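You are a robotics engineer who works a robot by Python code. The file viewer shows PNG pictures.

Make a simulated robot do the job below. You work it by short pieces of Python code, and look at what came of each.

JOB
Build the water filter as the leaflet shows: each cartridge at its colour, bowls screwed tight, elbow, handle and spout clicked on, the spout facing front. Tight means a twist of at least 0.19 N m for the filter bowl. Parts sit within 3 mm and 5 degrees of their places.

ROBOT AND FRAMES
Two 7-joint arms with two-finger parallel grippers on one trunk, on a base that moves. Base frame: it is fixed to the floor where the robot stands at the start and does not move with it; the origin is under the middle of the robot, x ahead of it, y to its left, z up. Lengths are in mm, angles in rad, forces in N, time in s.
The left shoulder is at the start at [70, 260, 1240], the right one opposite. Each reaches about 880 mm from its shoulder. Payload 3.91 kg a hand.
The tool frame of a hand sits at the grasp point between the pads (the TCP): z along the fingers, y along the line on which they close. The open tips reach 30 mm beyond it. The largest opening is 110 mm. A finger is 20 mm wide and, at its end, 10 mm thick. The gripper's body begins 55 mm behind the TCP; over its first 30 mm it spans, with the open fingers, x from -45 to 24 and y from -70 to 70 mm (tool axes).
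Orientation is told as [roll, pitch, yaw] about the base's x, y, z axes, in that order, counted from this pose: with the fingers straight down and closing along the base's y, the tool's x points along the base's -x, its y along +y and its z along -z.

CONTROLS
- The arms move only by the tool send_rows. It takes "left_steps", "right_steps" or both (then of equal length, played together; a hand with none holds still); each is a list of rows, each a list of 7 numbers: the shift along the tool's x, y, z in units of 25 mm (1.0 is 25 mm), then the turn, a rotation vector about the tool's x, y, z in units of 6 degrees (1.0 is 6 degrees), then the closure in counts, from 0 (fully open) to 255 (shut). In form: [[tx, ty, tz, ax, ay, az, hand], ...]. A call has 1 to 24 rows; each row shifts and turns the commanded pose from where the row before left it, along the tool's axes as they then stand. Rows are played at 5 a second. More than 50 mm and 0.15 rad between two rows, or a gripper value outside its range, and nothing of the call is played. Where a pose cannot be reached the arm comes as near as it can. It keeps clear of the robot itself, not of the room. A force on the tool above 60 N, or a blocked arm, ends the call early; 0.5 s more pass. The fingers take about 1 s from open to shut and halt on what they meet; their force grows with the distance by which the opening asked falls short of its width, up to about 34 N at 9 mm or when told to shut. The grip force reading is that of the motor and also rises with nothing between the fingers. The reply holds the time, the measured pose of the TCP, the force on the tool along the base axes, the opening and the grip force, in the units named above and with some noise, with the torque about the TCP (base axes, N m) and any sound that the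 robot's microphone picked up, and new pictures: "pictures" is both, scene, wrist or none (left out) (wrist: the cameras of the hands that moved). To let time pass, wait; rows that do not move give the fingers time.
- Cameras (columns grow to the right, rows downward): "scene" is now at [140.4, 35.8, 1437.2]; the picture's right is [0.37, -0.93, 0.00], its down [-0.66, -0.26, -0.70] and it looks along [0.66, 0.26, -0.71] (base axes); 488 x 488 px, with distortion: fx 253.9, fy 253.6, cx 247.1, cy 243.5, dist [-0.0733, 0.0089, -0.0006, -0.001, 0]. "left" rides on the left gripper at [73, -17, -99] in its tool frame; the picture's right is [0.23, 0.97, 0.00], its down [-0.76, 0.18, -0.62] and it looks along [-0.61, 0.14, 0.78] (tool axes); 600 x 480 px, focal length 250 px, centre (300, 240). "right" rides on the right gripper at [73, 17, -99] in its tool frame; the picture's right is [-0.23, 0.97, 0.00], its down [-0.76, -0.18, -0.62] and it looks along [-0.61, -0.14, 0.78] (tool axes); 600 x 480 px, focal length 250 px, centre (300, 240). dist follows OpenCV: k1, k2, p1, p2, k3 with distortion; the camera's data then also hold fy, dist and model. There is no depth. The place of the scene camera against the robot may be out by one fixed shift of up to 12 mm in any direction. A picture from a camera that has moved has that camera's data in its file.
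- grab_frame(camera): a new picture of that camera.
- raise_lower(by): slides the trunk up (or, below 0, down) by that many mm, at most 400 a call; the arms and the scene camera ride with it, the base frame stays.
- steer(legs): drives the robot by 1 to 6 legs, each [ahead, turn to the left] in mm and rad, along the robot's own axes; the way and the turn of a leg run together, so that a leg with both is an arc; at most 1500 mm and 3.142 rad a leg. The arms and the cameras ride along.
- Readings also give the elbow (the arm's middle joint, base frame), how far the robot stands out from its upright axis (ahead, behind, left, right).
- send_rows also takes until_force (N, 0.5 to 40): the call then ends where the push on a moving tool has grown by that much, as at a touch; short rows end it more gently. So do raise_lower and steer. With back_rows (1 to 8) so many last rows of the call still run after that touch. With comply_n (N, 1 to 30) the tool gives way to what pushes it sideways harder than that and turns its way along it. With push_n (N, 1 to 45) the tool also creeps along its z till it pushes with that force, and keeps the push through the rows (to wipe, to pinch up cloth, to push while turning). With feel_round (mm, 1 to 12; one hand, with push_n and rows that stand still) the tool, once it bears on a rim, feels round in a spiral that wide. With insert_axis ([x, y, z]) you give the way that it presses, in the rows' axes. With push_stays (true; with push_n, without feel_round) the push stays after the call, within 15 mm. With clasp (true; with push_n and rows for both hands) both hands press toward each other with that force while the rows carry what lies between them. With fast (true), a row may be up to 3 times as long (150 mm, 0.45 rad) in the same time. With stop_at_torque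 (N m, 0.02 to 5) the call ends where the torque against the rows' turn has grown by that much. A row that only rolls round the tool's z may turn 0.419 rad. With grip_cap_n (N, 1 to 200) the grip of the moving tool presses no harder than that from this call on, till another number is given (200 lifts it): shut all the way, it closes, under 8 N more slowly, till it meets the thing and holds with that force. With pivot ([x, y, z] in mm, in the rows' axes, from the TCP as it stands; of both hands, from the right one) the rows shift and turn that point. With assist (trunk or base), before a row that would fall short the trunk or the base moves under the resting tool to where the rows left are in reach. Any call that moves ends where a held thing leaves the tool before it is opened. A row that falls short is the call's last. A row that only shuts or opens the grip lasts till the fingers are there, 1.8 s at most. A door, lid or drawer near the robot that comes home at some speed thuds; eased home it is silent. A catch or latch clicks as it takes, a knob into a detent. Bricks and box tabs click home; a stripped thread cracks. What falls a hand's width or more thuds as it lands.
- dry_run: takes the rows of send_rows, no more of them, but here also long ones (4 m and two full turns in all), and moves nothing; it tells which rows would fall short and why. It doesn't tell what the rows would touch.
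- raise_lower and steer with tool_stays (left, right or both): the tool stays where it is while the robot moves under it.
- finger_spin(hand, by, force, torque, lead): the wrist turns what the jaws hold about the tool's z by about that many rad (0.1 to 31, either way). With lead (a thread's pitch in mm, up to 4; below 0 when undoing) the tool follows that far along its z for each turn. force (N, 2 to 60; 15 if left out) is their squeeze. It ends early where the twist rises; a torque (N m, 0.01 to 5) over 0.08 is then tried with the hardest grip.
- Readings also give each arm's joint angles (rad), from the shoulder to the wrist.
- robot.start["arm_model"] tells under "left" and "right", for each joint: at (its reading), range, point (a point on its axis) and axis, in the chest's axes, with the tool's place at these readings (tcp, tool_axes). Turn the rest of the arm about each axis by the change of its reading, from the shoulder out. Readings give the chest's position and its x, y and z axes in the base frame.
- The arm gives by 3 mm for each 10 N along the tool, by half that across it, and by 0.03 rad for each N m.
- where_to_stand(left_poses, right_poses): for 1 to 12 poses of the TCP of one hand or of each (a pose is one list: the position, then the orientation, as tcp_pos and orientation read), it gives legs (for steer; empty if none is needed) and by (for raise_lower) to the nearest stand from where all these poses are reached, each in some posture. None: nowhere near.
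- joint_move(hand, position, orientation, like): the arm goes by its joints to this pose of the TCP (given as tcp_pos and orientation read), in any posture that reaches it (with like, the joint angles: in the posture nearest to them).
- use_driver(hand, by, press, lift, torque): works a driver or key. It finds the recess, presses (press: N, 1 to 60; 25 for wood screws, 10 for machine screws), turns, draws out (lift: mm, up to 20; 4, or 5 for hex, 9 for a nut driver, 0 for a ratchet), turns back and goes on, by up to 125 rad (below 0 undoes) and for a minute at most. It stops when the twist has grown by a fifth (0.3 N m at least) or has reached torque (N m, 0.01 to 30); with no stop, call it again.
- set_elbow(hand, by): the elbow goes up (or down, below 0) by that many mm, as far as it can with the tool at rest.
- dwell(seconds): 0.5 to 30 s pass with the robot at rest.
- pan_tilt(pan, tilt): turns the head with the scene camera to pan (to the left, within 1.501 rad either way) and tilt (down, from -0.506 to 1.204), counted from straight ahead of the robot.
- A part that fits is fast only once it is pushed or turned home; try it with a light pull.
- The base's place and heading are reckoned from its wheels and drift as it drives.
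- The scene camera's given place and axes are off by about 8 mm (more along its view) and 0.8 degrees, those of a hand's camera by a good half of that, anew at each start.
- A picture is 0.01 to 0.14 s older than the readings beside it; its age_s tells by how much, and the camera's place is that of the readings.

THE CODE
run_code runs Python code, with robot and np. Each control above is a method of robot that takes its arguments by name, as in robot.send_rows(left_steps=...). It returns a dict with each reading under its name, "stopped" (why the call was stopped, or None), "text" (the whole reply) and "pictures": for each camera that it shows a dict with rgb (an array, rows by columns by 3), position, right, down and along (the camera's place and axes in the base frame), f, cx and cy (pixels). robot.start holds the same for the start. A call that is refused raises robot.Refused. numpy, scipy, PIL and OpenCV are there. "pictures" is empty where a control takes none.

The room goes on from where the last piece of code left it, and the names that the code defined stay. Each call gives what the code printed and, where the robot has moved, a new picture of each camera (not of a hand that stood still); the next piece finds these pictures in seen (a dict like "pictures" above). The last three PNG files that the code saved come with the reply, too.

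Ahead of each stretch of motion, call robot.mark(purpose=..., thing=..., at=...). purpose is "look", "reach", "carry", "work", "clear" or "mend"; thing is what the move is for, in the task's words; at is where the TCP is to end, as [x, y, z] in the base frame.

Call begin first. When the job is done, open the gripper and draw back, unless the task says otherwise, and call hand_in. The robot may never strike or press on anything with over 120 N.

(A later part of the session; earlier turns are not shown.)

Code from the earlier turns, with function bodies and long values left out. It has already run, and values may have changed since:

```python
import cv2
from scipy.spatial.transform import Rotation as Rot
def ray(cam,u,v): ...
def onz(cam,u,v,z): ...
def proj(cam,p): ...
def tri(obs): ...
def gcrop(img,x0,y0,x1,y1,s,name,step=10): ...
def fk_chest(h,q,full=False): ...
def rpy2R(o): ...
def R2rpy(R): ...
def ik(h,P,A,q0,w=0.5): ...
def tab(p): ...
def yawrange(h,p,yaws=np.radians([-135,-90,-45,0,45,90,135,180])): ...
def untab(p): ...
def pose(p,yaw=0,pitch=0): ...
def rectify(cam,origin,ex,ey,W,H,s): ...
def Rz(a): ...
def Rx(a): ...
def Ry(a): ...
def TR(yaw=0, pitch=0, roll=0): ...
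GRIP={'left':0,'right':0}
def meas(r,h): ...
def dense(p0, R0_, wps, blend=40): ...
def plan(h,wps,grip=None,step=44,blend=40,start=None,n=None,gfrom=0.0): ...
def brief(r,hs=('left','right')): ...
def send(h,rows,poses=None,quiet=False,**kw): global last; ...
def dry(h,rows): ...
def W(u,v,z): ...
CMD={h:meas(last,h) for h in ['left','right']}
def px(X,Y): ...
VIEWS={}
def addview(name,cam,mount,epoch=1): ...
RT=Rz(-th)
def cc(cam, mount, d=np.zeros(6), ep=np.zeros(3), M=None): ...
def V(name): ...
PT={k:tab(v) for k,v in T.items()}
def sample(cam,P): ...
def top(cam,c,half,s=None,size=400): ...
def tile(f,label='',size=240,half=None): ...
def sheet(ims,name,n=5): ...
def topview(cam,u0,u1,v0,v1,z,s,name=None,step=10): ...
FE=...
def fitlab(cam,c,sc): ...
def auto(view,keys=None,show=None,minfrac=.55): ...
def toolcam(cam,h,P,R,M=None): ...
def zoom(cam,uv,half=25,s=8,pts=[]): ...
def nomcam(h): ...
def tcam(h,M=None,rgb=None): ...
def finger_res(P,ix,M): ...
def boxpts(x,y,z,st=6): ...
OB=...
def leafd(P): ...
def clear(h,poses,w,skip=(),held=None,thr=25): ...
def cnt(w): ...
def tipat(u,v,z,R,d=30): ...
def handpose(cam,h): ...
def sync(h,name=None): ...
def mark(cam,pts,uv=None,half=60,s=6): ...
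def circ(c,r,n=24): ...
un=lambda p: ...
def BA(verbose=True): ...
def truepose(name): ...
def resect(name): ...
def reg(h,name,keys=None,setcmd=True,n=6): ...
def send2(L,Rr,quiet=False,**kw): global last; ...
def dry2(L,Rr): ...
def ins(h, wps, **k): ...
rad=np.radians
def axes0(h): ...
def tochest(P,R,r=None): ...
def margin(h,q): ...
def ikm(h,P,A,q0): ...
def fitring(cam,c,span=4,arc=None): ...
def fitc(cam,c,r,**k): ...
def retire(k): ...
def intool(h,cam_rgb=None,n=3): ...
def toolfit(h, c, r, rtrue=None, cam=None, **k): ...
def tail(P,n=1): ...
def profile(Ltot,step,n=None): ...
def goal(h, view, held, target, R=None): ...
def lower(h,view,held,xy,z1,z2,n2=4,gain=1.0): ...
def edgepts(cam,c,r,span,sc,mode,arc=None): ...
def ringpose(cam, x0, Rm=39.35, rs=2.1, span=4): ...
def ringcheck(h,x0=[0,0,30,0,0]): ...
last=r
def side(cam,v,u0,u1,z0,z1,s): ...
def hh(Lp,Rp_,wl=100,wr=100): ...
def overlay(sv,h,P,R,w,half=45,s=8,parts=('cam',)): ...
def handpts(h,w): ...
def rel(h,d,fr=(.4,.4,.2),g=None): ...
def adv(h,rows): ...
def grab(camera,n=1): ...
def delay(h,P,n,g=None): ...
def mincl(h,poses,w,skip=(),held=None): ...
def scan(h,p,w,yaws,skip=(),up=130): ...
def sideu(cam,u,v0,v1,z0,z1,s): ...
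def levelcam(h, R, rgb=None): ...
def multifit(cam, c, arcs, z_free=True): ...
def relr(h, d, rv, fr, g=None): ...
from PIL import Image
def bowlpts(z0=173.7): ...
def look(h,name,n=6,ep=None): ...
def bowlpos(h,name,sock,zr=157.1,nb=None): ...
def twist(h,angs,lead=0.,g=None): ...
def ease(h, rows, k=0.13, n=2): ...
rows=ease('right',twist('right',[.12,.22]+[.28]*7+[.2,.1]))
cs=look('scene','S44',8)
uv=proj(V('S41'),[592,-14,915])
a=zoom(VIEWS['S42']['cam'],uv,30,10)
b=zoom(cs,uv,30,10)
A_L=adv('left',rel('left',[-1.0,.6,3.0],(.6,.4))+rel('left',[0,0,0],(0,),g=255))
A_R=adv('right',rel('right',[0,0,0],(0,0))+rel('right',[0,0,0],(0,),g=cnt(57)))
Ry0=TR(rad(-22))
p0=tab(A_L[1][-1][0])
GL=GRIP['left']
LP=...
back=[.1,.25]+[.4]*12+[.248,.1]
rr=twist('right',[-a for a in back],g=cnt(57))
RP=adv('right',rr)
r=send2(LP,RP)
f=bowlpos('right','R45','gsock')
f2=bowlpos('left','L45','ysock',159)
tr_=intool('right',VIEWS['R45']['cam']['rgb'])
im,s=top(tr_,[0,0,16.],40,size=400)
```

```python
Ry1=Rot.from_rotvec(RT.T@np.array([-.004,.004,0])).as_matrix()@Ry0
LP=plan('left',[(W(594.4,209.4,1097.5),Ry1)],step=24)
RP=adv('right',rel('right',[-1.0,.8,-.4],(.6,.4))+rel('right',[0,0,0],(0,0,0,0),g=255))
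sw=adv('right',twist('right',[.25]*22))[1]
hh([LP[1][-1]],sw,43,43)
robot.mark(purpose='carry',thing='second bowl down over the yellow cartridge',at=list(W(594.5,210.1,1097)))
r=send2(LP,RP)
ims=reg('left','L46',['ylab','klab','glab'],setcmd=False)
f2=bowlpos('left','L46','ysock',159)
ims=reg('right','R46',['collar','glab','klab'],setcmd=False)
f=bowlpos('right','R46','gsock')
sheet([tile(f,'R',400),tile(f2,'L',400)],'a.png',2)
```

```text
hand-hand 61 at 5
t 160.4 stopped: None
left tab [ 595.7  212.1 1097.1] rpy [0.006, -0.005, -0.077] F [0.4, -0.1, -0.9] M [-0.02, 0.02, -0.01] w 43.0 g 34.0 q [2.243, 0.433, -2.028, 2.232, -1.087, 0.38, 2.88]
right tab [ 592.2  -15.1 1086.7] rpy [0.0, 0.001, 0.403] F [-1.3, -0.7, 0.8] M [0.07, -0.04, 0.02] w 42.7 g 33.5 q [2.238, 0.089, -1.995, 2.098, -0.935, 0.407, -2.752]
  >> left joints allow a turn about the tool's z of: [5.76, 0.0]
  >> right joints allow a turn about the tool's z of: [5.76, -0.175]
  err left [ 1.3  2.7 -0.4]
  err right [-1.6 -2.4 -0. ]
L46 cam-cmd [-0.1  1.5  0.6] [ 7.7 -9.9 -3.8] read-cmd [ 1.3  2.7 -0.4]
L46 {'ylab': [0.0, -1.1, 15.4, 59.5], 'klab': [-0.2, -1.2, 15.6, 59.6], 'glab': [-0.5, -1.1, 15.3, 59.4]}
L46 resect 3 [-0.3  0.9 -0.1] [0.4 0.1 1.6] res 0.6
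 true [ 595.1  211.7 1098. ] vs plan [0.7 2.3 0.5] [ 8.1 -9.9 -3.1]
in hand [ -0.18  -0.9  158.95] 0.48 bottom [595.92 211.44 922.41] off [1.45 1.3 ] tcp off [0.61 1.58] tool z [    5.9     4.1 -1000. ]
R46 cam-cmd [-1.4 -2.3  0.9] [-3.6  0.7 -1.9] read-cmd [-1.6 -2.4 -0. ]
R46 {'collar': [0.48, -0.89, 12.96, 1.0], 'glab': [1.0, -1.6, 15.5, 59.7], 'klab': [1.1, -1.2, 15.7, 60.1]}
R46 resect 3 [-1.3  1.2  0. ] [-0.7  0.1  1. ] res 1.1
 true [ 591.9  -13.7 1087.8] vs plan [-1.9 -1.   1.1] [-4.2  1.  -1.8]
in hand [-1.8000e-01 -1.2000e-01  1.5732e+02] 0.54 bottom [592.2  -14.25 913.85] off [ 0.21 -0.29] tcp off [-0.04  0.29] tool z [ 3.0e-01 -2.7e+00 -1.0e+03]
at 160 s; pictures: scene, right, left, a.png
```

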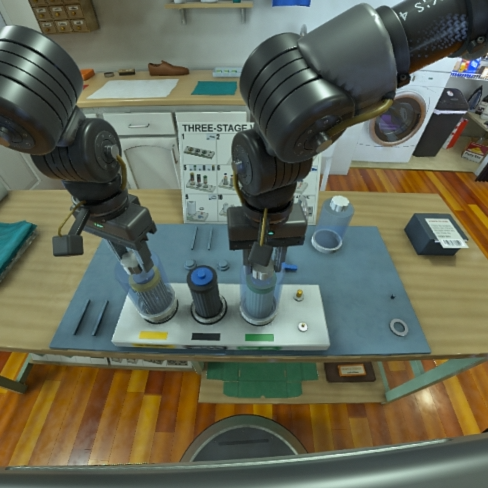

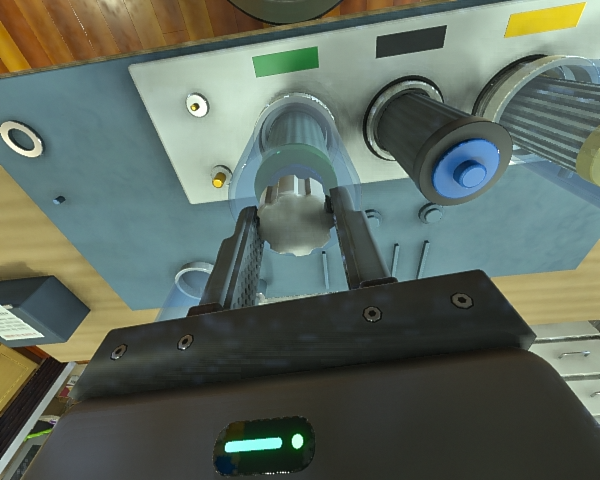

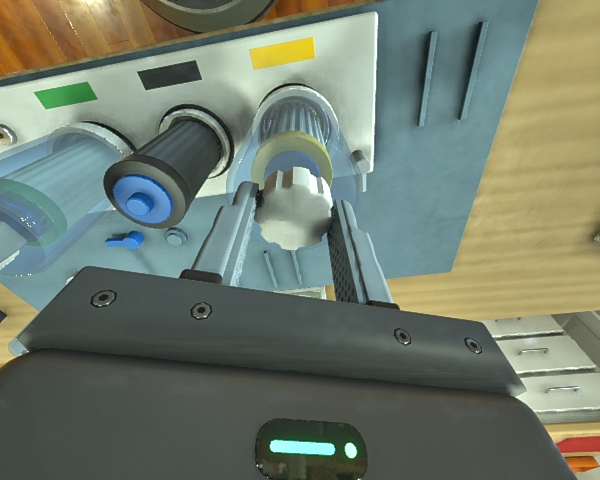

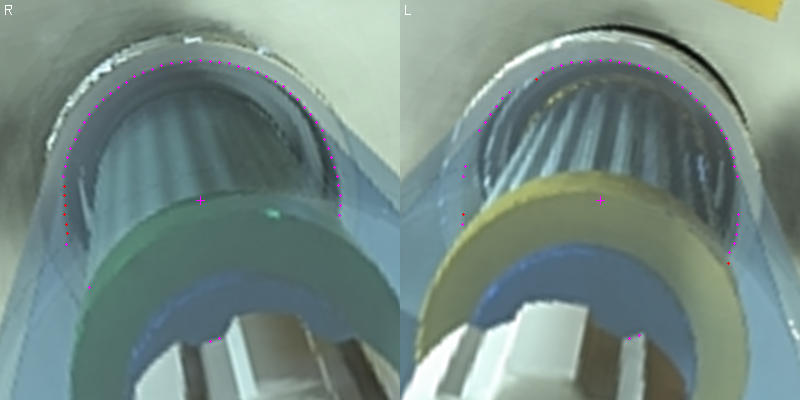

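```python
robot.mark(purpose='work',thing='screw the first bowl on',at=list(W(592,-14,1083)))
ang=[.12,.24]+[.32]*7+[.26,.22]+[.18]*12+[.12]; print(sum(ang),len(ang))
r=send('right',twist('right',ang),push_n=3,stop_at_torque=.13)
ims=reg('right','R47',['collar','glab','klab','ylab'],setcmd=False)
f=bowlpos('right','R47','gsock',158.8)
cs=look('scene','S47',8)
uv=proj(V('S41'),[592,-14,915]); a=zoom(VIEWS['S44']['cam'],uv,30,10); b=zoom(cs,uv,30,10); sheet([a,b],'s.png',2)
```

```text
5.36 24
t 165.7 stopped: None
right tab [ 591.6  -14.8 1082.7] rpy [-0.002, 0.0, 1.333] F [-0.7, -1.9, 3.0] M [0.0, -0.2, 0.05] w 42.7 g 34.3 q [1.965, 0.147, -1.641, 2.077, -1.368, 0.335, 2.553]
  >> right joints allow a turn about the tool's z of: [0.349, -5.585]
R47 cam-cmd [0.3 0.9 2.3] [0.7 0.3 0.5] read-cmd [0. 0. 0.]
R47 {'glab': [0.5, -0.2, 15.3, 59.5], 'klab': [0.9, 0.0, 15.6, 59.7], 'ylab': [1.3, 0.4, 15.2, 59.1]}
R47 resect 3 [-0.5  0.2 -0.4] [-0.3  0.2  2.1] res 0.7
 true [ 591.8  -13.9 1084.8] vs plan [0.2 0.9 2.1] [0.4 0.5 1.6]
in hand [ -0.29  -0.32 159.02] 0.53 bottom [592.46 -13.91 909.13] off [0.46 0.05] tcp off [-0.21  0.07] tool z [ 1.2e+00 -6.0e-01 -1.0e+03]
at 166 s; pictures: scene, right, s.png
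```

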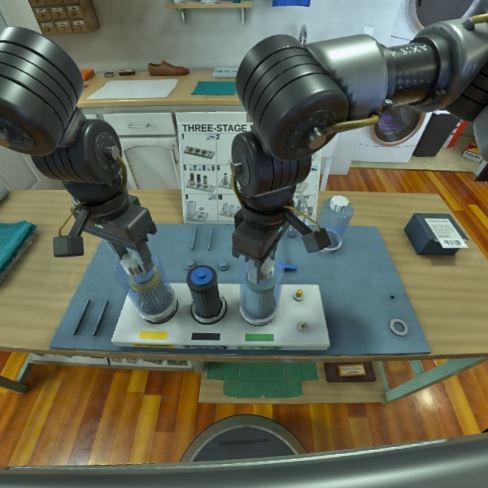

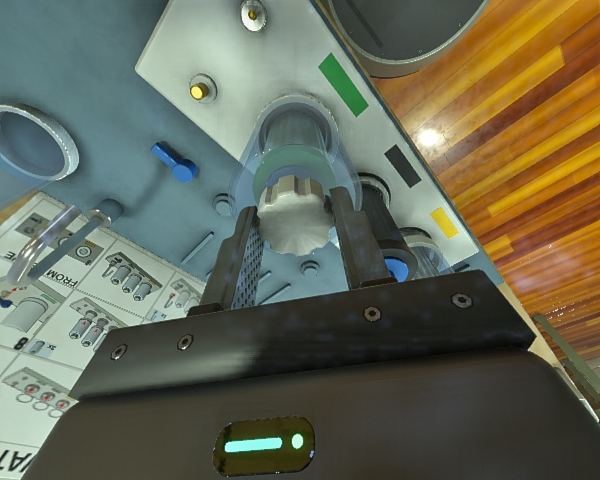

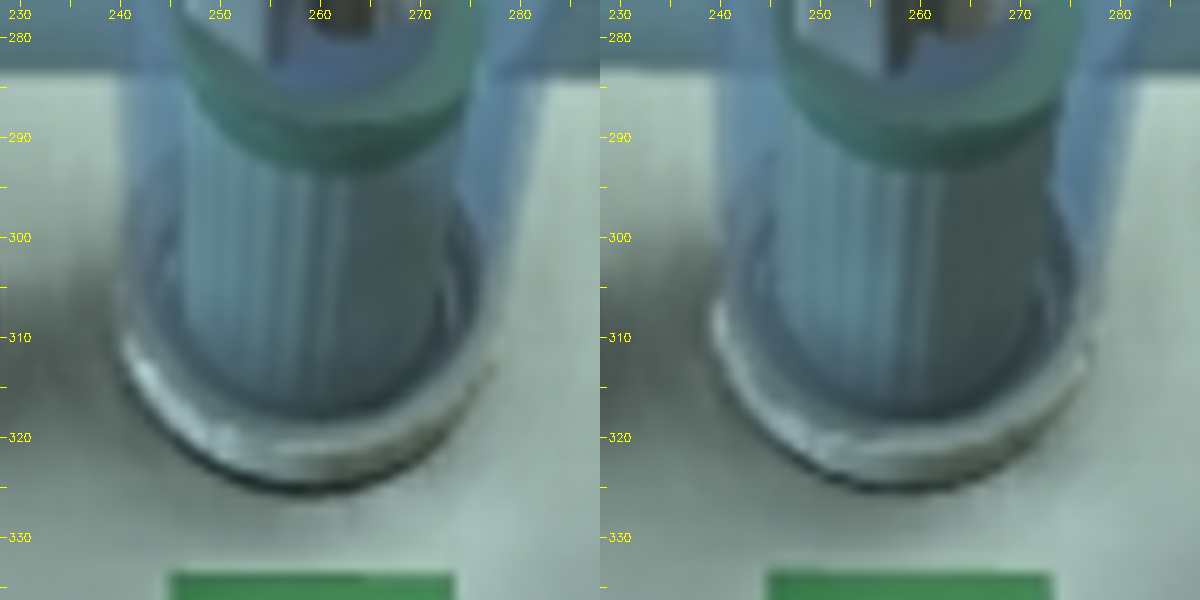

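```python
def windback(h,tot,lift=1.2,end=1.0,g=None):
    g=cnt(57) if g is None else g
    n=int(np.ceil((tot-.7)/.41)); back=[.1,.25]+[(tot-.7)/n]*n+[.25,.1]
    rr=twist(h,[-a for a in back],g=g); rr[0][2]=-lift/25; rr[-1][2]=end/25
    return rel(h,[0,0,0],(0,),g=g)+rr
RP=adv('right',windback('right',5.498))
d=CMD['left'][1].T@(RT.T@np.array([-.6,-1.5,-3.8]))
LP=adv('left',[[0,0,0,0,0,0,255.]]*12+relr('left',d,[0,.004,0],(.25,.3,.25,.2)))
dry2(LP,RP)
robot.mark(purpose='work',thing='wind back for a new grip on the first bowl',at=list(W(592,-14,1085)))
r=send2(LP,RP)
ims=reg('left','L48',['ylab','klab','glab'],setcmd=False)
f2=bowlpos('left','L48','ysock',159)
ims=reg('right','R48',['collar','glab','klab'],setcmd=False)
f=bowlpos('right','R48','gsock',159)
sheet([tile(f,'R',400),tile(f2,'L',400)],'a.png',2)
```

```text
dry2 17 every row is in reach
t 169.9 stopped: None
left tab [ 594.3  209.2 1093.5] rpy [0.003, 0.008, -0.077] F [1.0, 1.4, -1.5] M [0.01, -0.02, 0.0] w 43.0 g 34.1 q [2.231, 0.429, -2.03, 2.234, -1.084, 0.377, 2.883]
right tab [ 592.3  -13.5 1084.3] rpy [0.0, 0.0, 0.55] F [-0.5, 0.4, 2.2] M [0.08, 0.04, 0.02] w 56.4 g 0.1 q [2.239, 0.08, -2.012, 2.1, -0.915, 0.396, -2.892]
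  >> left joints allow a turn about the tool's z of: [5.76, 0.0]
  >> right joints allow a turn about the tool's z of: [5.934, -0.175]
  err left [ 0.5  1.3 -0.2]
  err right [0.7 1.2 1.4]
L48 cam-cmd [-0.8  1.9 -0.5] [ 8.8 -5.5 -2.8] read-cmd [ 0.5  1.3 -0.2]
L48 {'ylab': [0.3, -1.1, 15.4, 59.3], 'klab': [0.1, -0.8, 15.6, 59.4], 'glab': [-0.1, -0.2, 15.2, 59.0]}
L48 resect 3 [-0.6  1.   0.8] [-0.3  0.1  1.1] res 0.6
 true [ 593.5  210.8 1093.9] vs plan [-0.3  2.9  0.2] [ 8.6 -5.4 -2.6]
in hand [-1.0000e-01 -9.9000e-01  1.5895e+02] 0.54 bottom [592.73 210.52 918.31] off [-1.74  0.37] tcp off [-0.97  0.62] tool z [   -2.6     4.6 -1000. ]
R48 cam-cmd [2.2 0.3 0.6] [ 2.2  1.  -0.2] read-cmd [0.7 1.2 1.4]
R48 {'glab': [2.6, -2.4, 15.5, 59.5], 'klab': [1.5, -2.3, 15.6, 59.8]}
R48 resect 2 [-2.5  1.4 -0.3] [ 0.8  1.1 -3.5] res 2.4
 true [ 592.2  -12.9 1083.4] vs plan [0.6 1.9 0.5] [ 3.3  1.8 -4.7]
in hand [ -0.48  -1.5  159.22] 0.54 bottom [593.05 -14.   907.51] off [ 1.05 -0.04] tcp off [0.17 1.06] tool z [-1.0e-01  2.2e+00 -1.0e+03]
at 170 s; pictures: scene, right, left, a.png
```

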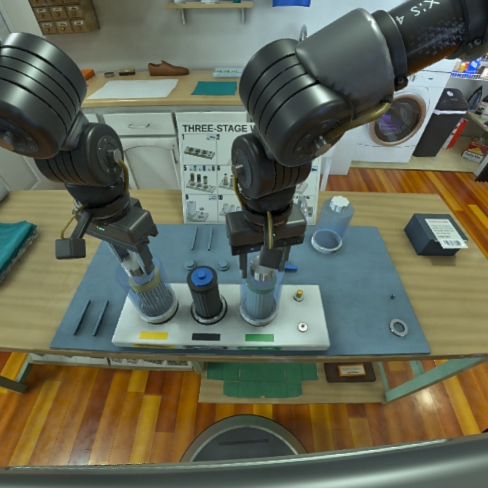

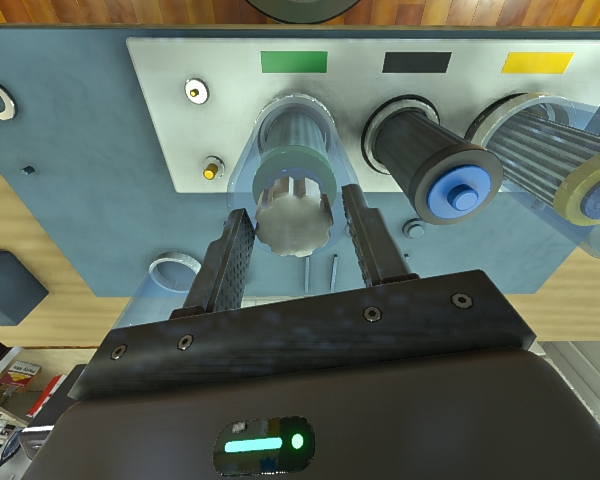

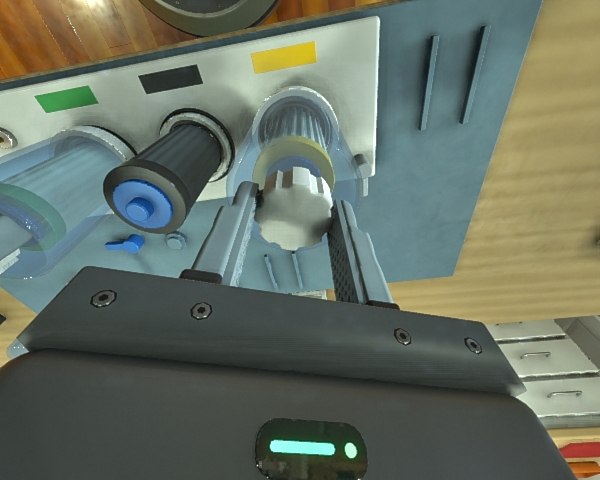

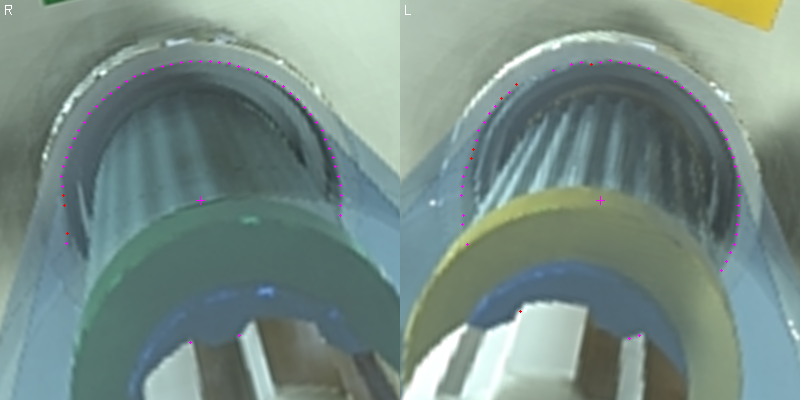

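```python
robot.mark(purpose='work',thing='screw the first bowl tight',at=list(W(592,-14,1082)))
r=send('right',*adv('right',rel('right',[-.7,-1.2,-.8],(1,))+rel('right',[0,0,0],(0,),g=255)))
ang=[.12,.24]+[.3]*6+[.25,.2]+[.15]*14; print(sum(ang),len(ang))
y0=r['right_orientation'][2]
r=send('right',twist('right',ang),push_n=3,stop_at_torque=.13)
print('turned',(y0-r['right_orientation'][2])%(2*np.pi))
ims=reg('right','R49',['collar','glab','klab','ylab'],setcmd=False)
f=bowlpos('right','R49','gsock',159)
```

```text
t 171.0 stopped: None
right tab [ 592.3  -14.3 1084.6] rpy [0.001, 0.0, 0.55] F [-1.4, 2.2, 0.7] M [0.01, -0.03, -0.02] w 42.9 g 33.3 q [2.239, 0.086, -2.012, 2.101, -0.915, 0.398, -2.896]
  >> right joints allow a turn about the tool's z of: [5.934, -0.175]
  err [-0.3  1.5  0.9] [0.001 0.002 0.002]
4.71 24
t 176.3 stopped: None
right tab [ 592.1  -13.1 1081.6] rpy [0.004, -0.004, 2.115] F [-4.0, 0.0, 3.8] M [0.19, 0.02, 0.02] w 42.9 g 33.9 q [1.995, 0.147, -1.693, 2.082, -1.304, 0.337, 1.777]
  >> right joints allow a turn about the tool's z of: [1.222, -4.712]
turned 4.718185307179586
R49 cam-cmd [ 0.6 -1.1  0.6] [ 0.5 -2.8  0.8] read-cmd [0. 0. 0.]
R49 {'glab': [1.4, -0.6, 15.1, 59.4], 'ylab': [2.9, -0.4, 15.4, 59.7]}
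R49 resect 2 [-1.3  0.4 -0.3] [0.1 0.6 3.2] res 1.9
 true [ 591.8  -13.9 1082.1] vs plan [-0.3 -0.9  0.5] [ 0.8 -2.3  3.1]
in hand [  0.43  -0.66 159.22] 0.57 bottom [592.18 -13.55 906.29] off [0.19 0.41] tcp off [-0.19  0.03] tool z [   -2.5     3.7 -1000. ]
at 176 s; pictures: scene, right
```

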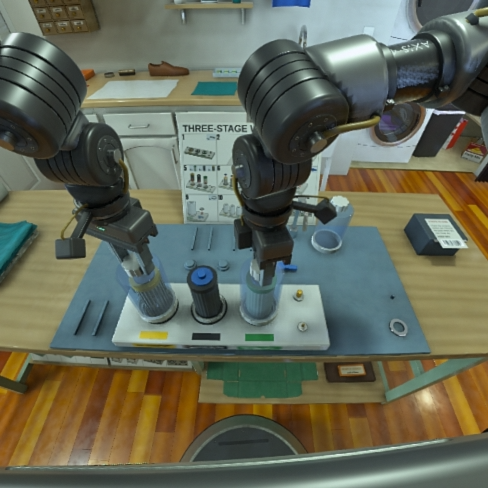

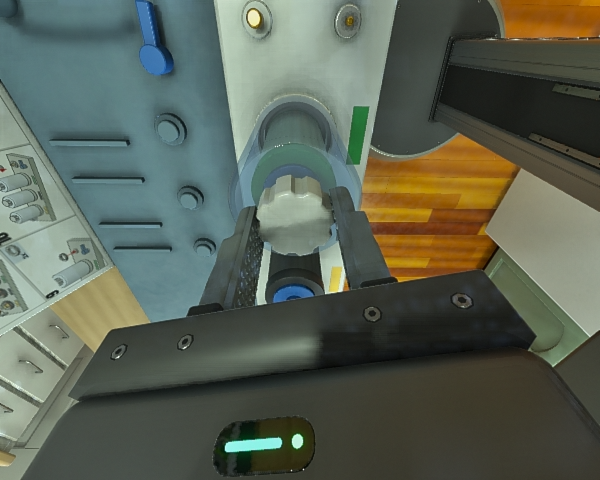

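```python
ang=[.08]+[.11]*9+[.08]; print(sum(ang),len(ang))
y0=last['right_orientation'][2]
r=send('right',ease('right',twist('right',ang),k=.1),push_n=3,stop_at_torque=.2)
print('turned',(y0-r['right_orientation'][2])%(2*np.pi))
ims=reg('right','R50',['collar','glab','klab','ylab'],setcmd=False)
f=bowlpos('right','R50','gsock',159)
```

```text
1.15 11
t 178.9 stopped: None
right tab [ 592.1  -13.8 1081.8] rpy [0.003, 0.0, 0.971] F [-2.5, 1.5, 2.7] M [0.03, 0.05, 0.03] w 42.9 g 34.4 q [1.946, 0.152, -1.63, 2.079, -1.382, 0.321, 2.913]
  >> right joints allow a turn about the tool's z of: [0.0, -5.934]
turned 1.1440000000000001
R50 cam-cmd [ 0.6 -1.2 -1.3] [-0.5 -1.9 -0.2] read-cmd [0. 0. 0.]
R50 {'glab': [0.9, -0.9, 15.3, 59.2], 'klab': [2.4, -1.3, 15.6, 59.5], 'ylab': [3.8, -1.6, 15.2, 59.0]}
R50 resect 3 [-0.7  0.4  0.5] [ 0.6  0.5 11.5] res 0.8
 true [ 592.1  -13.8 1081.2] vs plan [-0.  -0.  -0.6] [ 0.2 -1.6 10.3]
in hand [  0.17  -0.72 159.22] 0.58 bottom [592.39 -14.12 905.38] off [ 0.4  -0.17] tcp off [0.1  0.13] tool z [-3.0e-01  2.6e+00 -1.0e+03]
at 179 s; pictures: scene, right
```

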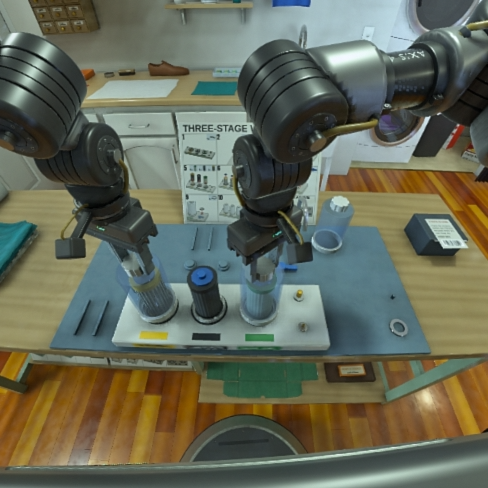

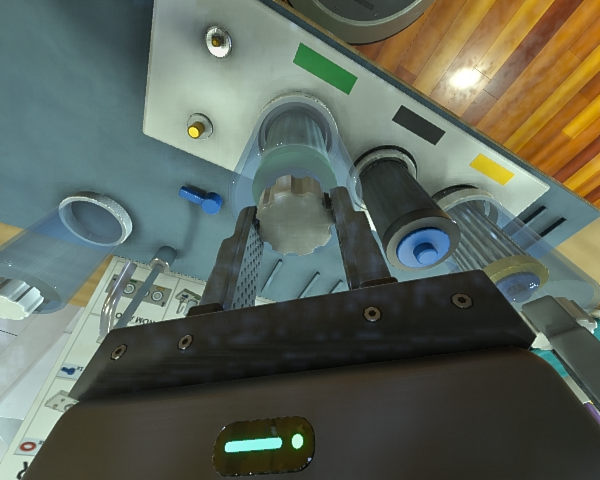

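```python
c=grab('left',6); v=dict(V('L48')); v0=dict(v); v['rgb']=c['rgb']
for k,col in (('ylab','yellow'),('klab','dark'),('glab','green')):
    a=fitlab(v0,PT[k],col); b=fitlab(v,PT[k],col); print(k,np.round(b['c']-a['c'],2))
v=dict(V('R50'))
for k in ('collar','bowlBr'):
    f=fitc(v,PT[k],**FE[k]); print(k,None if f is None else (np.round(f['c']-PT[k],2),f['frac']))
cs=look('scene','S50',8)
for n in ('S41','S44','S47','S50'):
    v=V(n); o=[]
    for k,col in (('ylab','yellow'),('klab','dark'),('glab','green')): o.append(np.round(fitlab(v,PT[k],col)['c'][:2]-PT[k][:2],1))
    f=fitc(v,PT['collar'],**FE['collar']); o.append(np.round(f['c'][:2]-PT['collar'][:2],1)); print(n,o)
uv=proj(V('S41'),[592,-14,915]); a=zoom(VIEWS['S47']['cam'],uv,30,10); b=zoom(cs,uv,30,10); sheet([a,b],'s.png',2)
Image.fromarray(cv2.resize(c['rgb'][60:200,0:160],None,fx=6,fy=6,interpolation=cv2.INTER_CUBIC)).save('l.png')
```

```text
ylab [ 0.3  -0.32  0.  ]
klab [ 0.33 -0.27  0.  ]
glab [ 0.37 -0.08  0.  ]
collar None
bowlBr (array([-2.3 ,  1.01,  0.  ]), np.float64(0.9333333333333333))
S41 [array([ 0.4, -0.2]), array([ 0.2, -0.6]), array([ 0.3, -0.6]), array([-0.4, -0.6])]
S44 [array([ 0.3, -0.9]), array([ 0.3, -1.1]), array([ 0.3, -1.1]), array([-0.6, -0.6])]
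S47 [array([ 0.9, -1.1]), array([ 0.9, -1.4]), array([ 0.4, -1.3]), array([-0.2, -0.5])]
S50 [array([ 0.6, -0.9]), array([ 0.6, -1.3]), array([ 0.4, -1.1]), array([-0.4, -0.6])]
at 179 s; pictures: s.png, l.png
```

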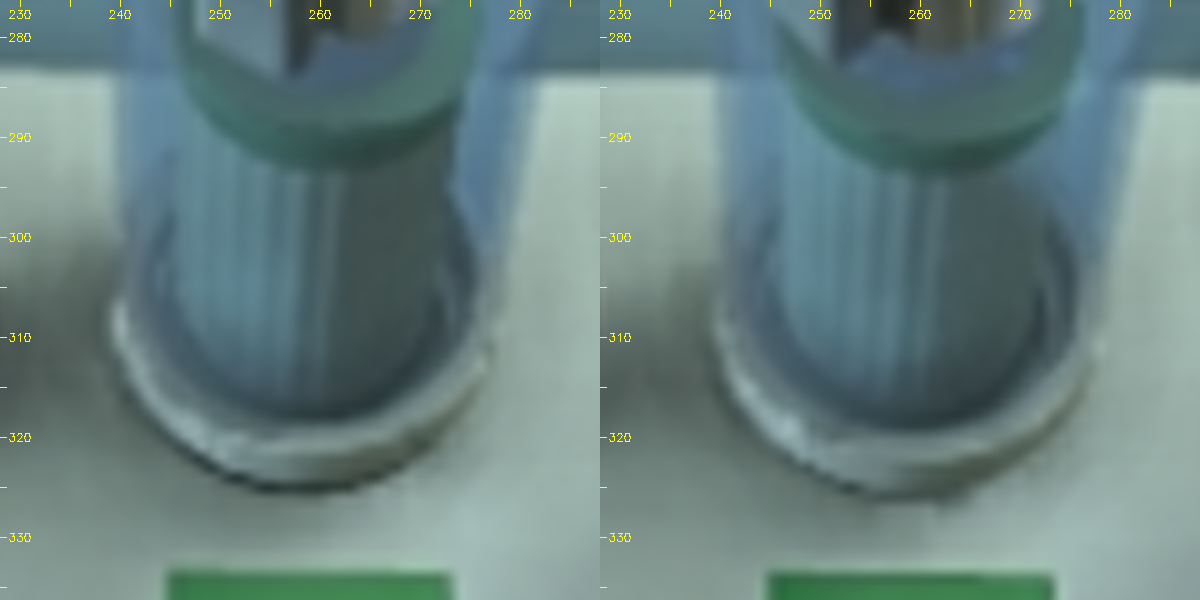

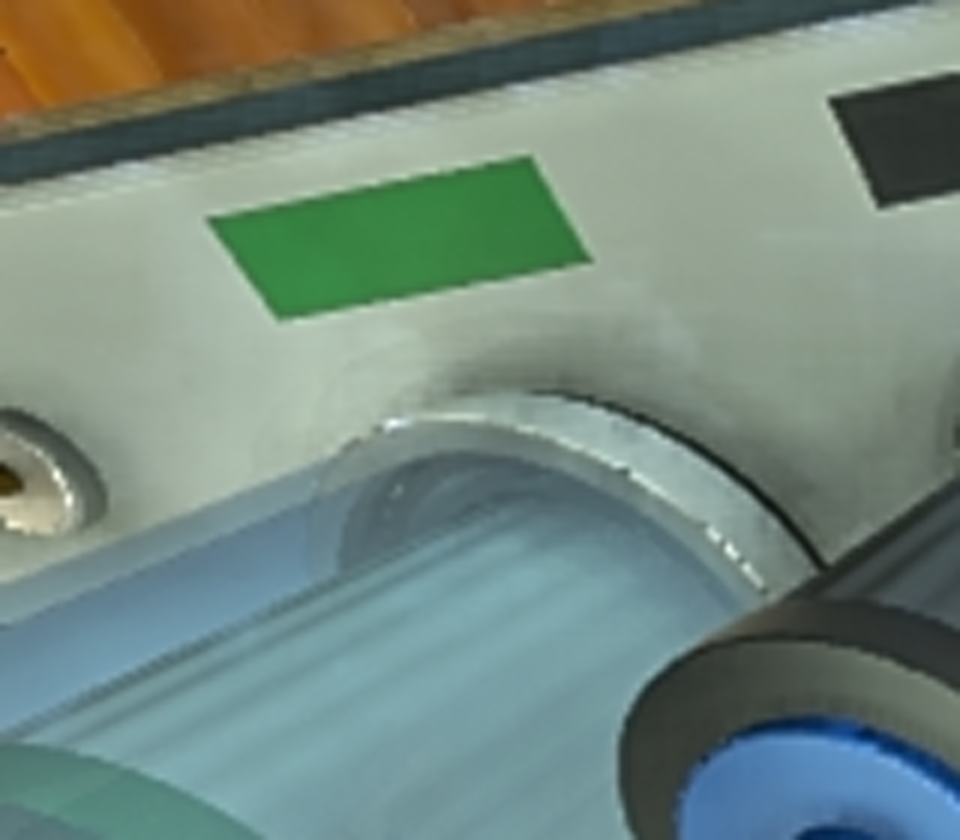

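```python
RP=adv('right',windback('right',4.712,lift=1.0,end=.6))
d=CMD['left'][1].T@(RT.T@np.array([1.2,-.3,-.4]))
LP=adv('left',[[0,0,0,0,0,0,255.]]*11+rel('left',d,(.3,.4,.3)))
robot.mark(purpose='work',thing='wind back for a new grip on the first bowl',at=list(W(592,-14,1082)))
r=send2(LP,RP)
ims=reg('left','L51',['ylab','klab','glab'],setcmd=False)
f2=bowlpos('left','L51','ysock',159)
ims=reg('right','R51',['collar','glab','klab'],setcmd=False)
f=bowlpos('right','R51','gsock',159.5)
```

```text
t 182.9 stopped: None
left tab [ 594.1  209.3 1093.2] rpy [0.003, 0.006, -0.077] F [-0.5, 0.2, -1.6] M [0.0, 0.0, 0.0] w 43.0 g 33.9 q [2.227, 0.428, -2.032, 2.229, -1.086, 0.375, 2.88]
right tab [ 593.5  -15.5 1081.7] rpy [-0.006, 0.0, -0.599] F [0.6, -1.7, 3.4] M [0.09, -0.11, -0.03] w 56.6 g 0.0 q [2.175, 0.108, -1.937, 2.096, -1.016, 0.382, -1.765]
  >> left joints allow a turn about the tool's z of: [5.76, 0.0]
  >> right joints allow a turn about the tool's z of: [4.712, -1.222]
  err left [-0.9  1.7 -0.1]
  err right [ 1.3 -1.7 -0.5]
L51 cam-cmd [-2.1  1.3  0.9] [ 7.7 -5.7 -1.4] read-cmd [-0.9  1.7 -0.1]
L51 {'ylab': [-0.9, -1.5, 15.5, 59.6], 'klab': [-0.8, -1.8, 15.6, 59.8], 'glab': [-0.8, -1.9, 15.3, 59.6]}
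L51 resect 3 [ 0.3  1.5 -0.3] [ 0.9 -0.2 -0.1] res 0.3
 true [ 594.5  210.  1093.9] vs plan [-0.5  2.4  0.6] [ 8.5 -6.2 -2.4]
in hand [-7.0000e-02 -1.0000e+00  1.5895e+02] 0.57 bottom [593.8  209.78 918.32] off [-0.67 -0.36] tcp off [ 0.  -0.1] tool z [   -1.8     4.5 -1000. ]
R51 cam-cmd [ 0.5 -3.5 -1.3] [-5.7  2.4 -0. ] read-cmd [ 1.3 -1.7 -0.5]
R51 {'glab': [0.3, -2.7, 15.3, 59.2]}
R51 resect 1 [-1.   2.  -0.2] [ 1.   0.5 -0.2] res 0.3
 true [ 592.8  -15.1 1080.8] vs plan [ 0.7 -1.3 -1.4] [-4.5  2.6 -1.2]
in hand [  0.3    0.29 159.72] 0.54 bottom [592.1  -15.04 904.44] off [ 0.11 -1.08] tcp off [ 0.84 -1.15] tool z [   -4.5    -2.2 -1000. ]
at 183 s; pictures: scene, right
```

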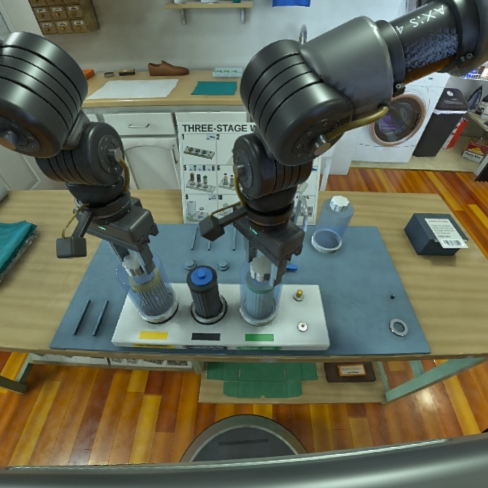

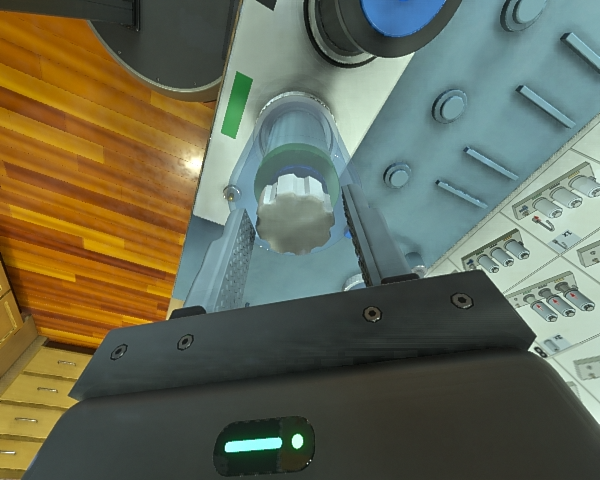

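```python
robot.mark(purpose='work',thing='screw the first bowl tight',at=list(W(592,-14,1082)))
d=CMD['right'][1].T@(RT.T@np.array([-.6,.8,2.4]))
r=send('right',*adv('right',rel('right',d,(1,))+rel('right',[0,0,0],(0,),g=255)))
ims=reg('right','R52',['glab','klab'],setcmd=False)
ang=[.08]+[.14]*23; print(sum(ang),len(ang))
y0=r['right_orientation'][2]
r=send('right',twist('right',ang),push_n=3,stop_at_torque=.15)
print('turned',(y0-r['right_orientation'][2])%(2*np.pi))
ims=reg('right','R53',['collar','glab','klab','ylab'],setcmd=False)
f=bowlpos('right','R53','gsock',160.5)
```

```text
t 184.2 stopped: None
right tab [ 591.1  -14.2 1082.6] rpy [-0.004, 0.002, -0.597] F [-1.9, 1.8, -0.4] M [0.05, 0.01, -0.06] w 42.4 g 33.8 q [2.176, 0.106, -1.932, 2.1, -1.016, 0.382, -1.759]
  >> right joints allow a turn about the tool's z of: [4.712, -1.222]
  err [-0.4 -1.2 -2. ] [-0.004  0.001  0.003]
R52 cam-cmd [ 1.7 -2.5 -2.8] [-6.3  1.4  2.5] read-cmd [-0.4 -1.2 -2. ]
R52 {'glab': [2.3, -2.8, 15.3, 59.3]}
R52 resect 1 [-2.7  1.6 -0.2] [ 0.9  1.1 -0.3] res 0.4
 true [ 591.7  -13.2 1081.7] vs plan [ 0.2 -0.2 -2.9] [-5.1  2.1  1.2]
3.3000000000000003 24
t 189.4 stopped: None
right tab [ 591.8  -15.5 1080.1] rpy [-0.003, 0.003, 2.379] F [0.5, -0.9, 2.7] M [0.09, -0.32, 0.03] w 42.4 g 34.3 q [2.012, 0.145, -1.717, 2.091, -1.281, 0.333, 1.522]
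  >> right joints allow a turn about the tool's z of: [1.396, -4.538]
turned 3.3071853071795863
R53 cam-cmd [ 1.7 -0.8  0.9] [1.4 2.3 1. ] read-cmd [0. 0. 0.]
R53 {}
 true [ 594.1  -16.8 1081.2] vs plan [ 2.3 -1.3  1.1] [1.4 2.3 0. ]
in hand [-2.2400e+00 -1.6000e-01  1.6072e+02] 0.56 bottom [593.36 -14.51 903.86] off [ 1.37 -0.55] tcp off [ 2.09 -2.85] tool z [ 1.7e+00  2.0e-01 -1.0e+03]
at 189 s; pictures: scene, right
```

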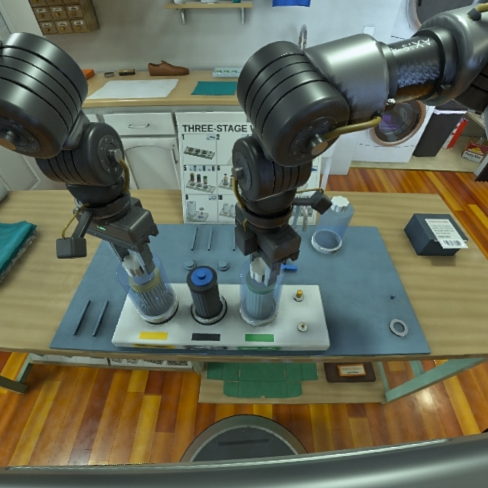

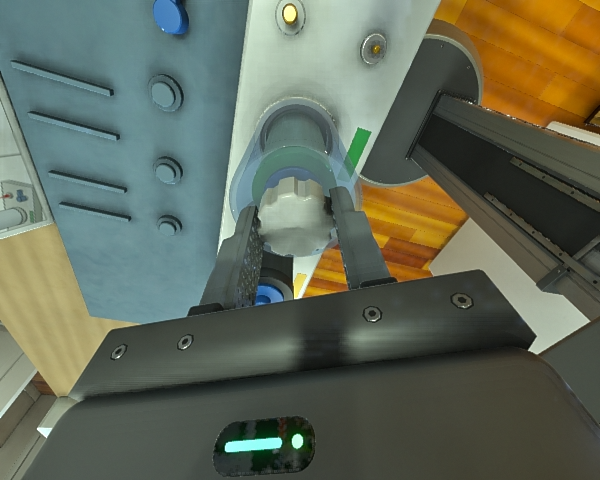

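```python
ims=reg('left','L53',['ylab','klab','glab'],setcmd=False,n=10)
def unroll(cam,c,r,a0,a1,z0,z1,s=12):
    an=np.radians(np.arange(a0,a1,np.degrees(1/s/r))); zs=np.arange(z1,z0,-1/s)
    P=np.stack([c[0]+r*np.cos(an)[None,:]+0*zs[:,None],c[1]+r*np.sin(an)[None,:]+0*zs[:,None],zs[:,None]+0*an[None,:]],-1)
    im=np.nan_to_num(sample(cam,P)).clip(0,255).astype(np.uint8).copy()
    for z in range(int(z0)+1,int(z1)):
        if z%5==0: Y=int((z1-z)*s); cv2.line(im,(0,Y),(12,Y),(255,255,0),1); cv2.putText(im,str(z),(14,Y+4),0,.4,(255,255,0),1)
    return im
out=[]
for n in ('L46','L48','L51','L53'):
    im=unroll(V(n),PT['gsock'],41.5,115,160,895,940,10); cv2.putText(im,n,(100,20),0,.6,(255,0,255),2); out.append(im)
sheet(out,'a.png',4)
cs=look('scene','S53',10)
out=[]
for n in ('S41','S42','S44','S47','S50','S53'):
    im=unroll(V(n),PT['gsock'],41.5,155,185,890,945,9); cv2.putText(im,n,(100,20),0,.6,(255,0,255),2); out.append(im)
sheet(out,'s.png',6)
out=[cv2.resize(VIEWS[n]['cam']['rgb'][80:270,225:365],None,fx=3,fy=3,interpolation=cv2.INTER_CUBIC) for n in ('R42','R47','R50','R53')]
sheet(out,'r.png',4)
```

```text
L53 cam-cmd [-1.8  1.8  0.9] [ 7.7 -5.4 -1.4] read-cmd [0.7 0.9 1. ]
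L53 {'ylab': [-0.9, -1.2, 15.5, 59.6], 'klab': [-0.9, -1.5, 15.6, 59.7], 'glab': [-1.0, -1.5, 15.3, 59.5]}
L53 resect 3 [ 0.4  1.3 -0.3] [ 0.7 -0.3  0. ] res 0.6
 true [ 594.8  210.3 1093.9] vs plan [-0.2  2.7  0.6] [ 8.3 -5.8 -2.3]
at 189 s; pictures: a.png, s.png, r.png
```

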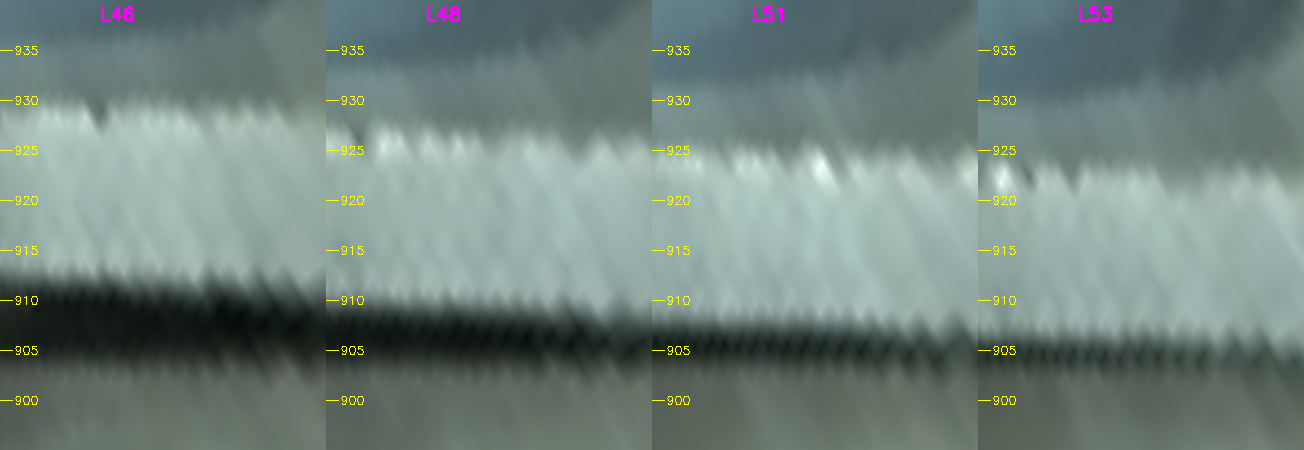

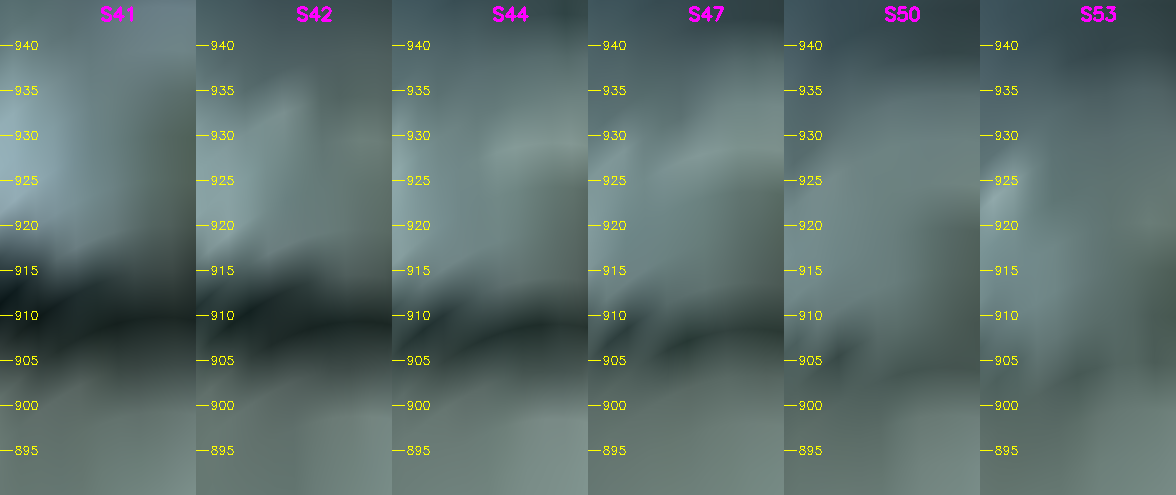

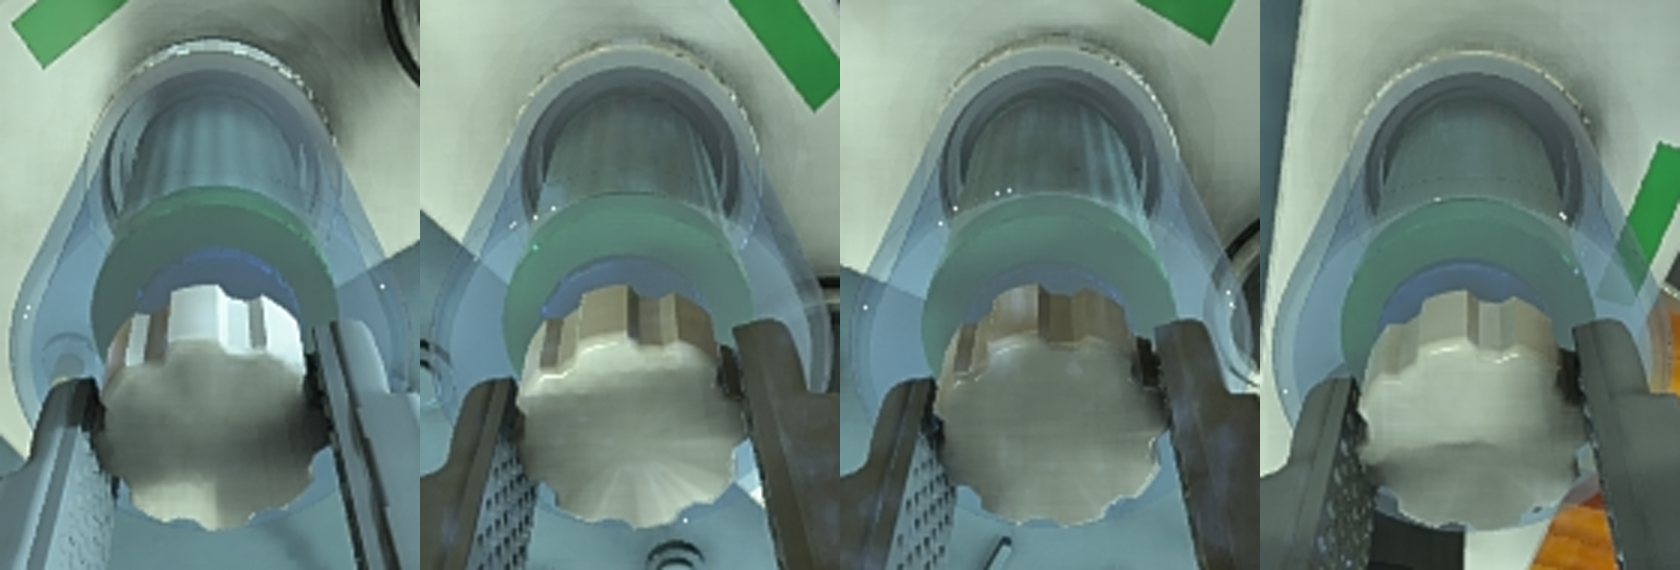

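```python
ang=[.06]+[.1]*12+[.06]; print(sum(ang),len(ang))
rows=twist('right',ang)
w=CMD['right'][1].T@np.array([.001,-.005,0])/np.radians(6); rows[0][3]+=float(w[0]); rows[0][4]+=float(w[1])
y0=last['right_orientation'][2]
r=send('right',rows,push_n=3,stop_at_torque=.2)
print('turned',(y0-r['right_orientation'][2])%(2*np.pi))
ims=reg('left','L54',['ylab','klab','glab'],setcmd=False,n=10)
out=[]
for n in ('L51','L53','L54'):
    im=unroll(V(n),PT['gsock'],41.5,115,160,895,940,10); cv2.putText(im,n,(100,20),0,.6,(255,0,255),2); out.append(im)
sheet(out,'a.png',3)
```

```text
1.32 14
t 191.8 stopped: stopped in row 9 (right hand): the torque grew by the amount asked; the commanded pose is now the measured one
right tab [ 591.6  -15.4 1079.7] rpy [-0.003, 0.002, 1.645] F [-0.4, 0.0, -0.2] M [-0.03, 0.01, -0.27] w 42.4 g 33.7 q [1.976, 0.147, -1.672, 2.087, -1.335, 0.326, 2.251]
  >> right joints allow a turn about the tool's z of: [0.698, -5.236]
  >> stopped in row 9 (right hand): the torque grew by the amount asked; the commanded pose is now the measured one
turned 0.734
L54 cam-cmd [-2.   1.5  1. ] [ 7.9 -5.3 -1.5] read-cmd [-0.1  3.2 -0.4]
L54 {'ylab': [-0.8, -1.5, 15.5, 59.6], 'klab': [-0.8, -1.8, 15.6, 59.8], 'glab': [-0.8, -1.8, 15.3, 59.6]}
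L54 resect 3 [ 0.3  1.5 -0.2] [ 0.7 -0.2 -0. ] res 0.6
 true [ 594.5  210.3 1094. ] vs plan [-0.5  2.7  0.7] [ 8.5 -5.7 -2.5]
at 192 s; pictures: scene, right, a.png
```

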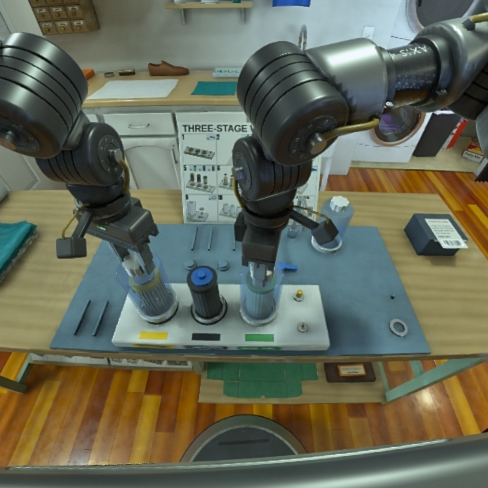

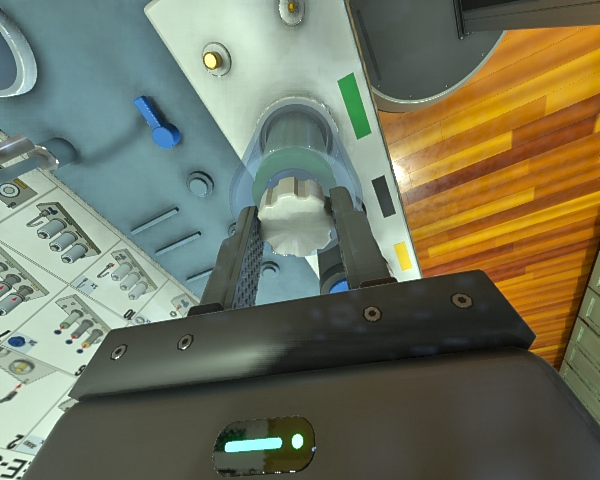

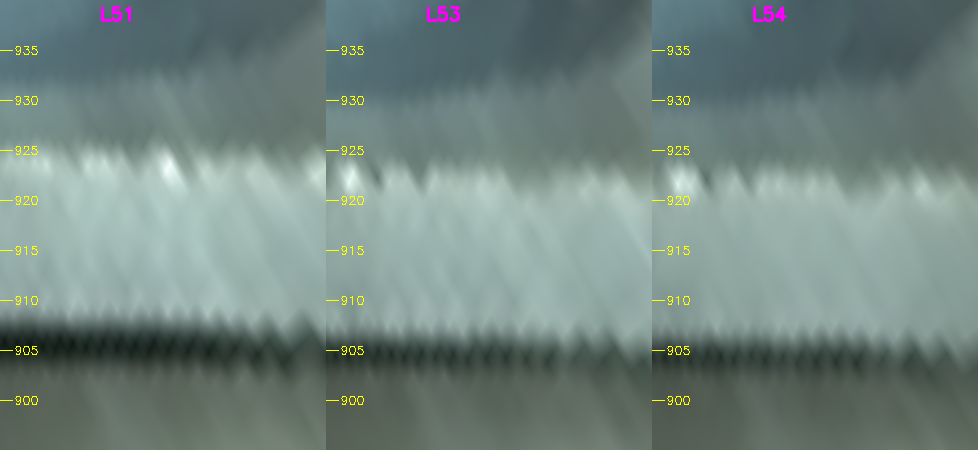

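```python
def feel(h,n=20):
    o=[]
    for i in range(n):
        r=robot.grab_frame(camera='scene'); 
        if h+'_moment' not in r: print(r.keys(), r['text']); return
        o.append(r[h+'_force']+r[h+'_moment']+[r[h+'_orientation'][2]])
    o=np.array(o); print(h,'t',r['clock'],'mean',np.round(o.mean(0),3),'sd',np.round(o.std(0),3)); return o.mean(0)
feel('right')
```

```text
dict_keys(['stopped', 'text', 'taken', 'pictures']) taken
at 192 s; pictures: none, as the robot has not moved
```

```python
y0=last['right_orientation'][2]
rows=twist('right',[.02,.02,.01,0,0,0])
r=send('right',*adv('right',rows))
print('turned',y0-r['right_orientation'][2])
```

```text
t 193.0 stopped: None
right tab [ 591.6  -15.4 1079.7] rpy [-0.003, 0.002, 1.609] F [-0.3, -0.8, 1.0] M [-0.02, 0.01, 0.25] w 42.7 g 34.1 q [2.032, 0.14, -1.745, 2.093, -1.248, 0.34, 2.293]
  >> right joints allow a turn about the tool's z of: [0.698, -5.236]
  err [0. 0. 0.] [-0.     0.     0.014]
turned 0.03600000000000003
at 193 s; pictures: scene
```

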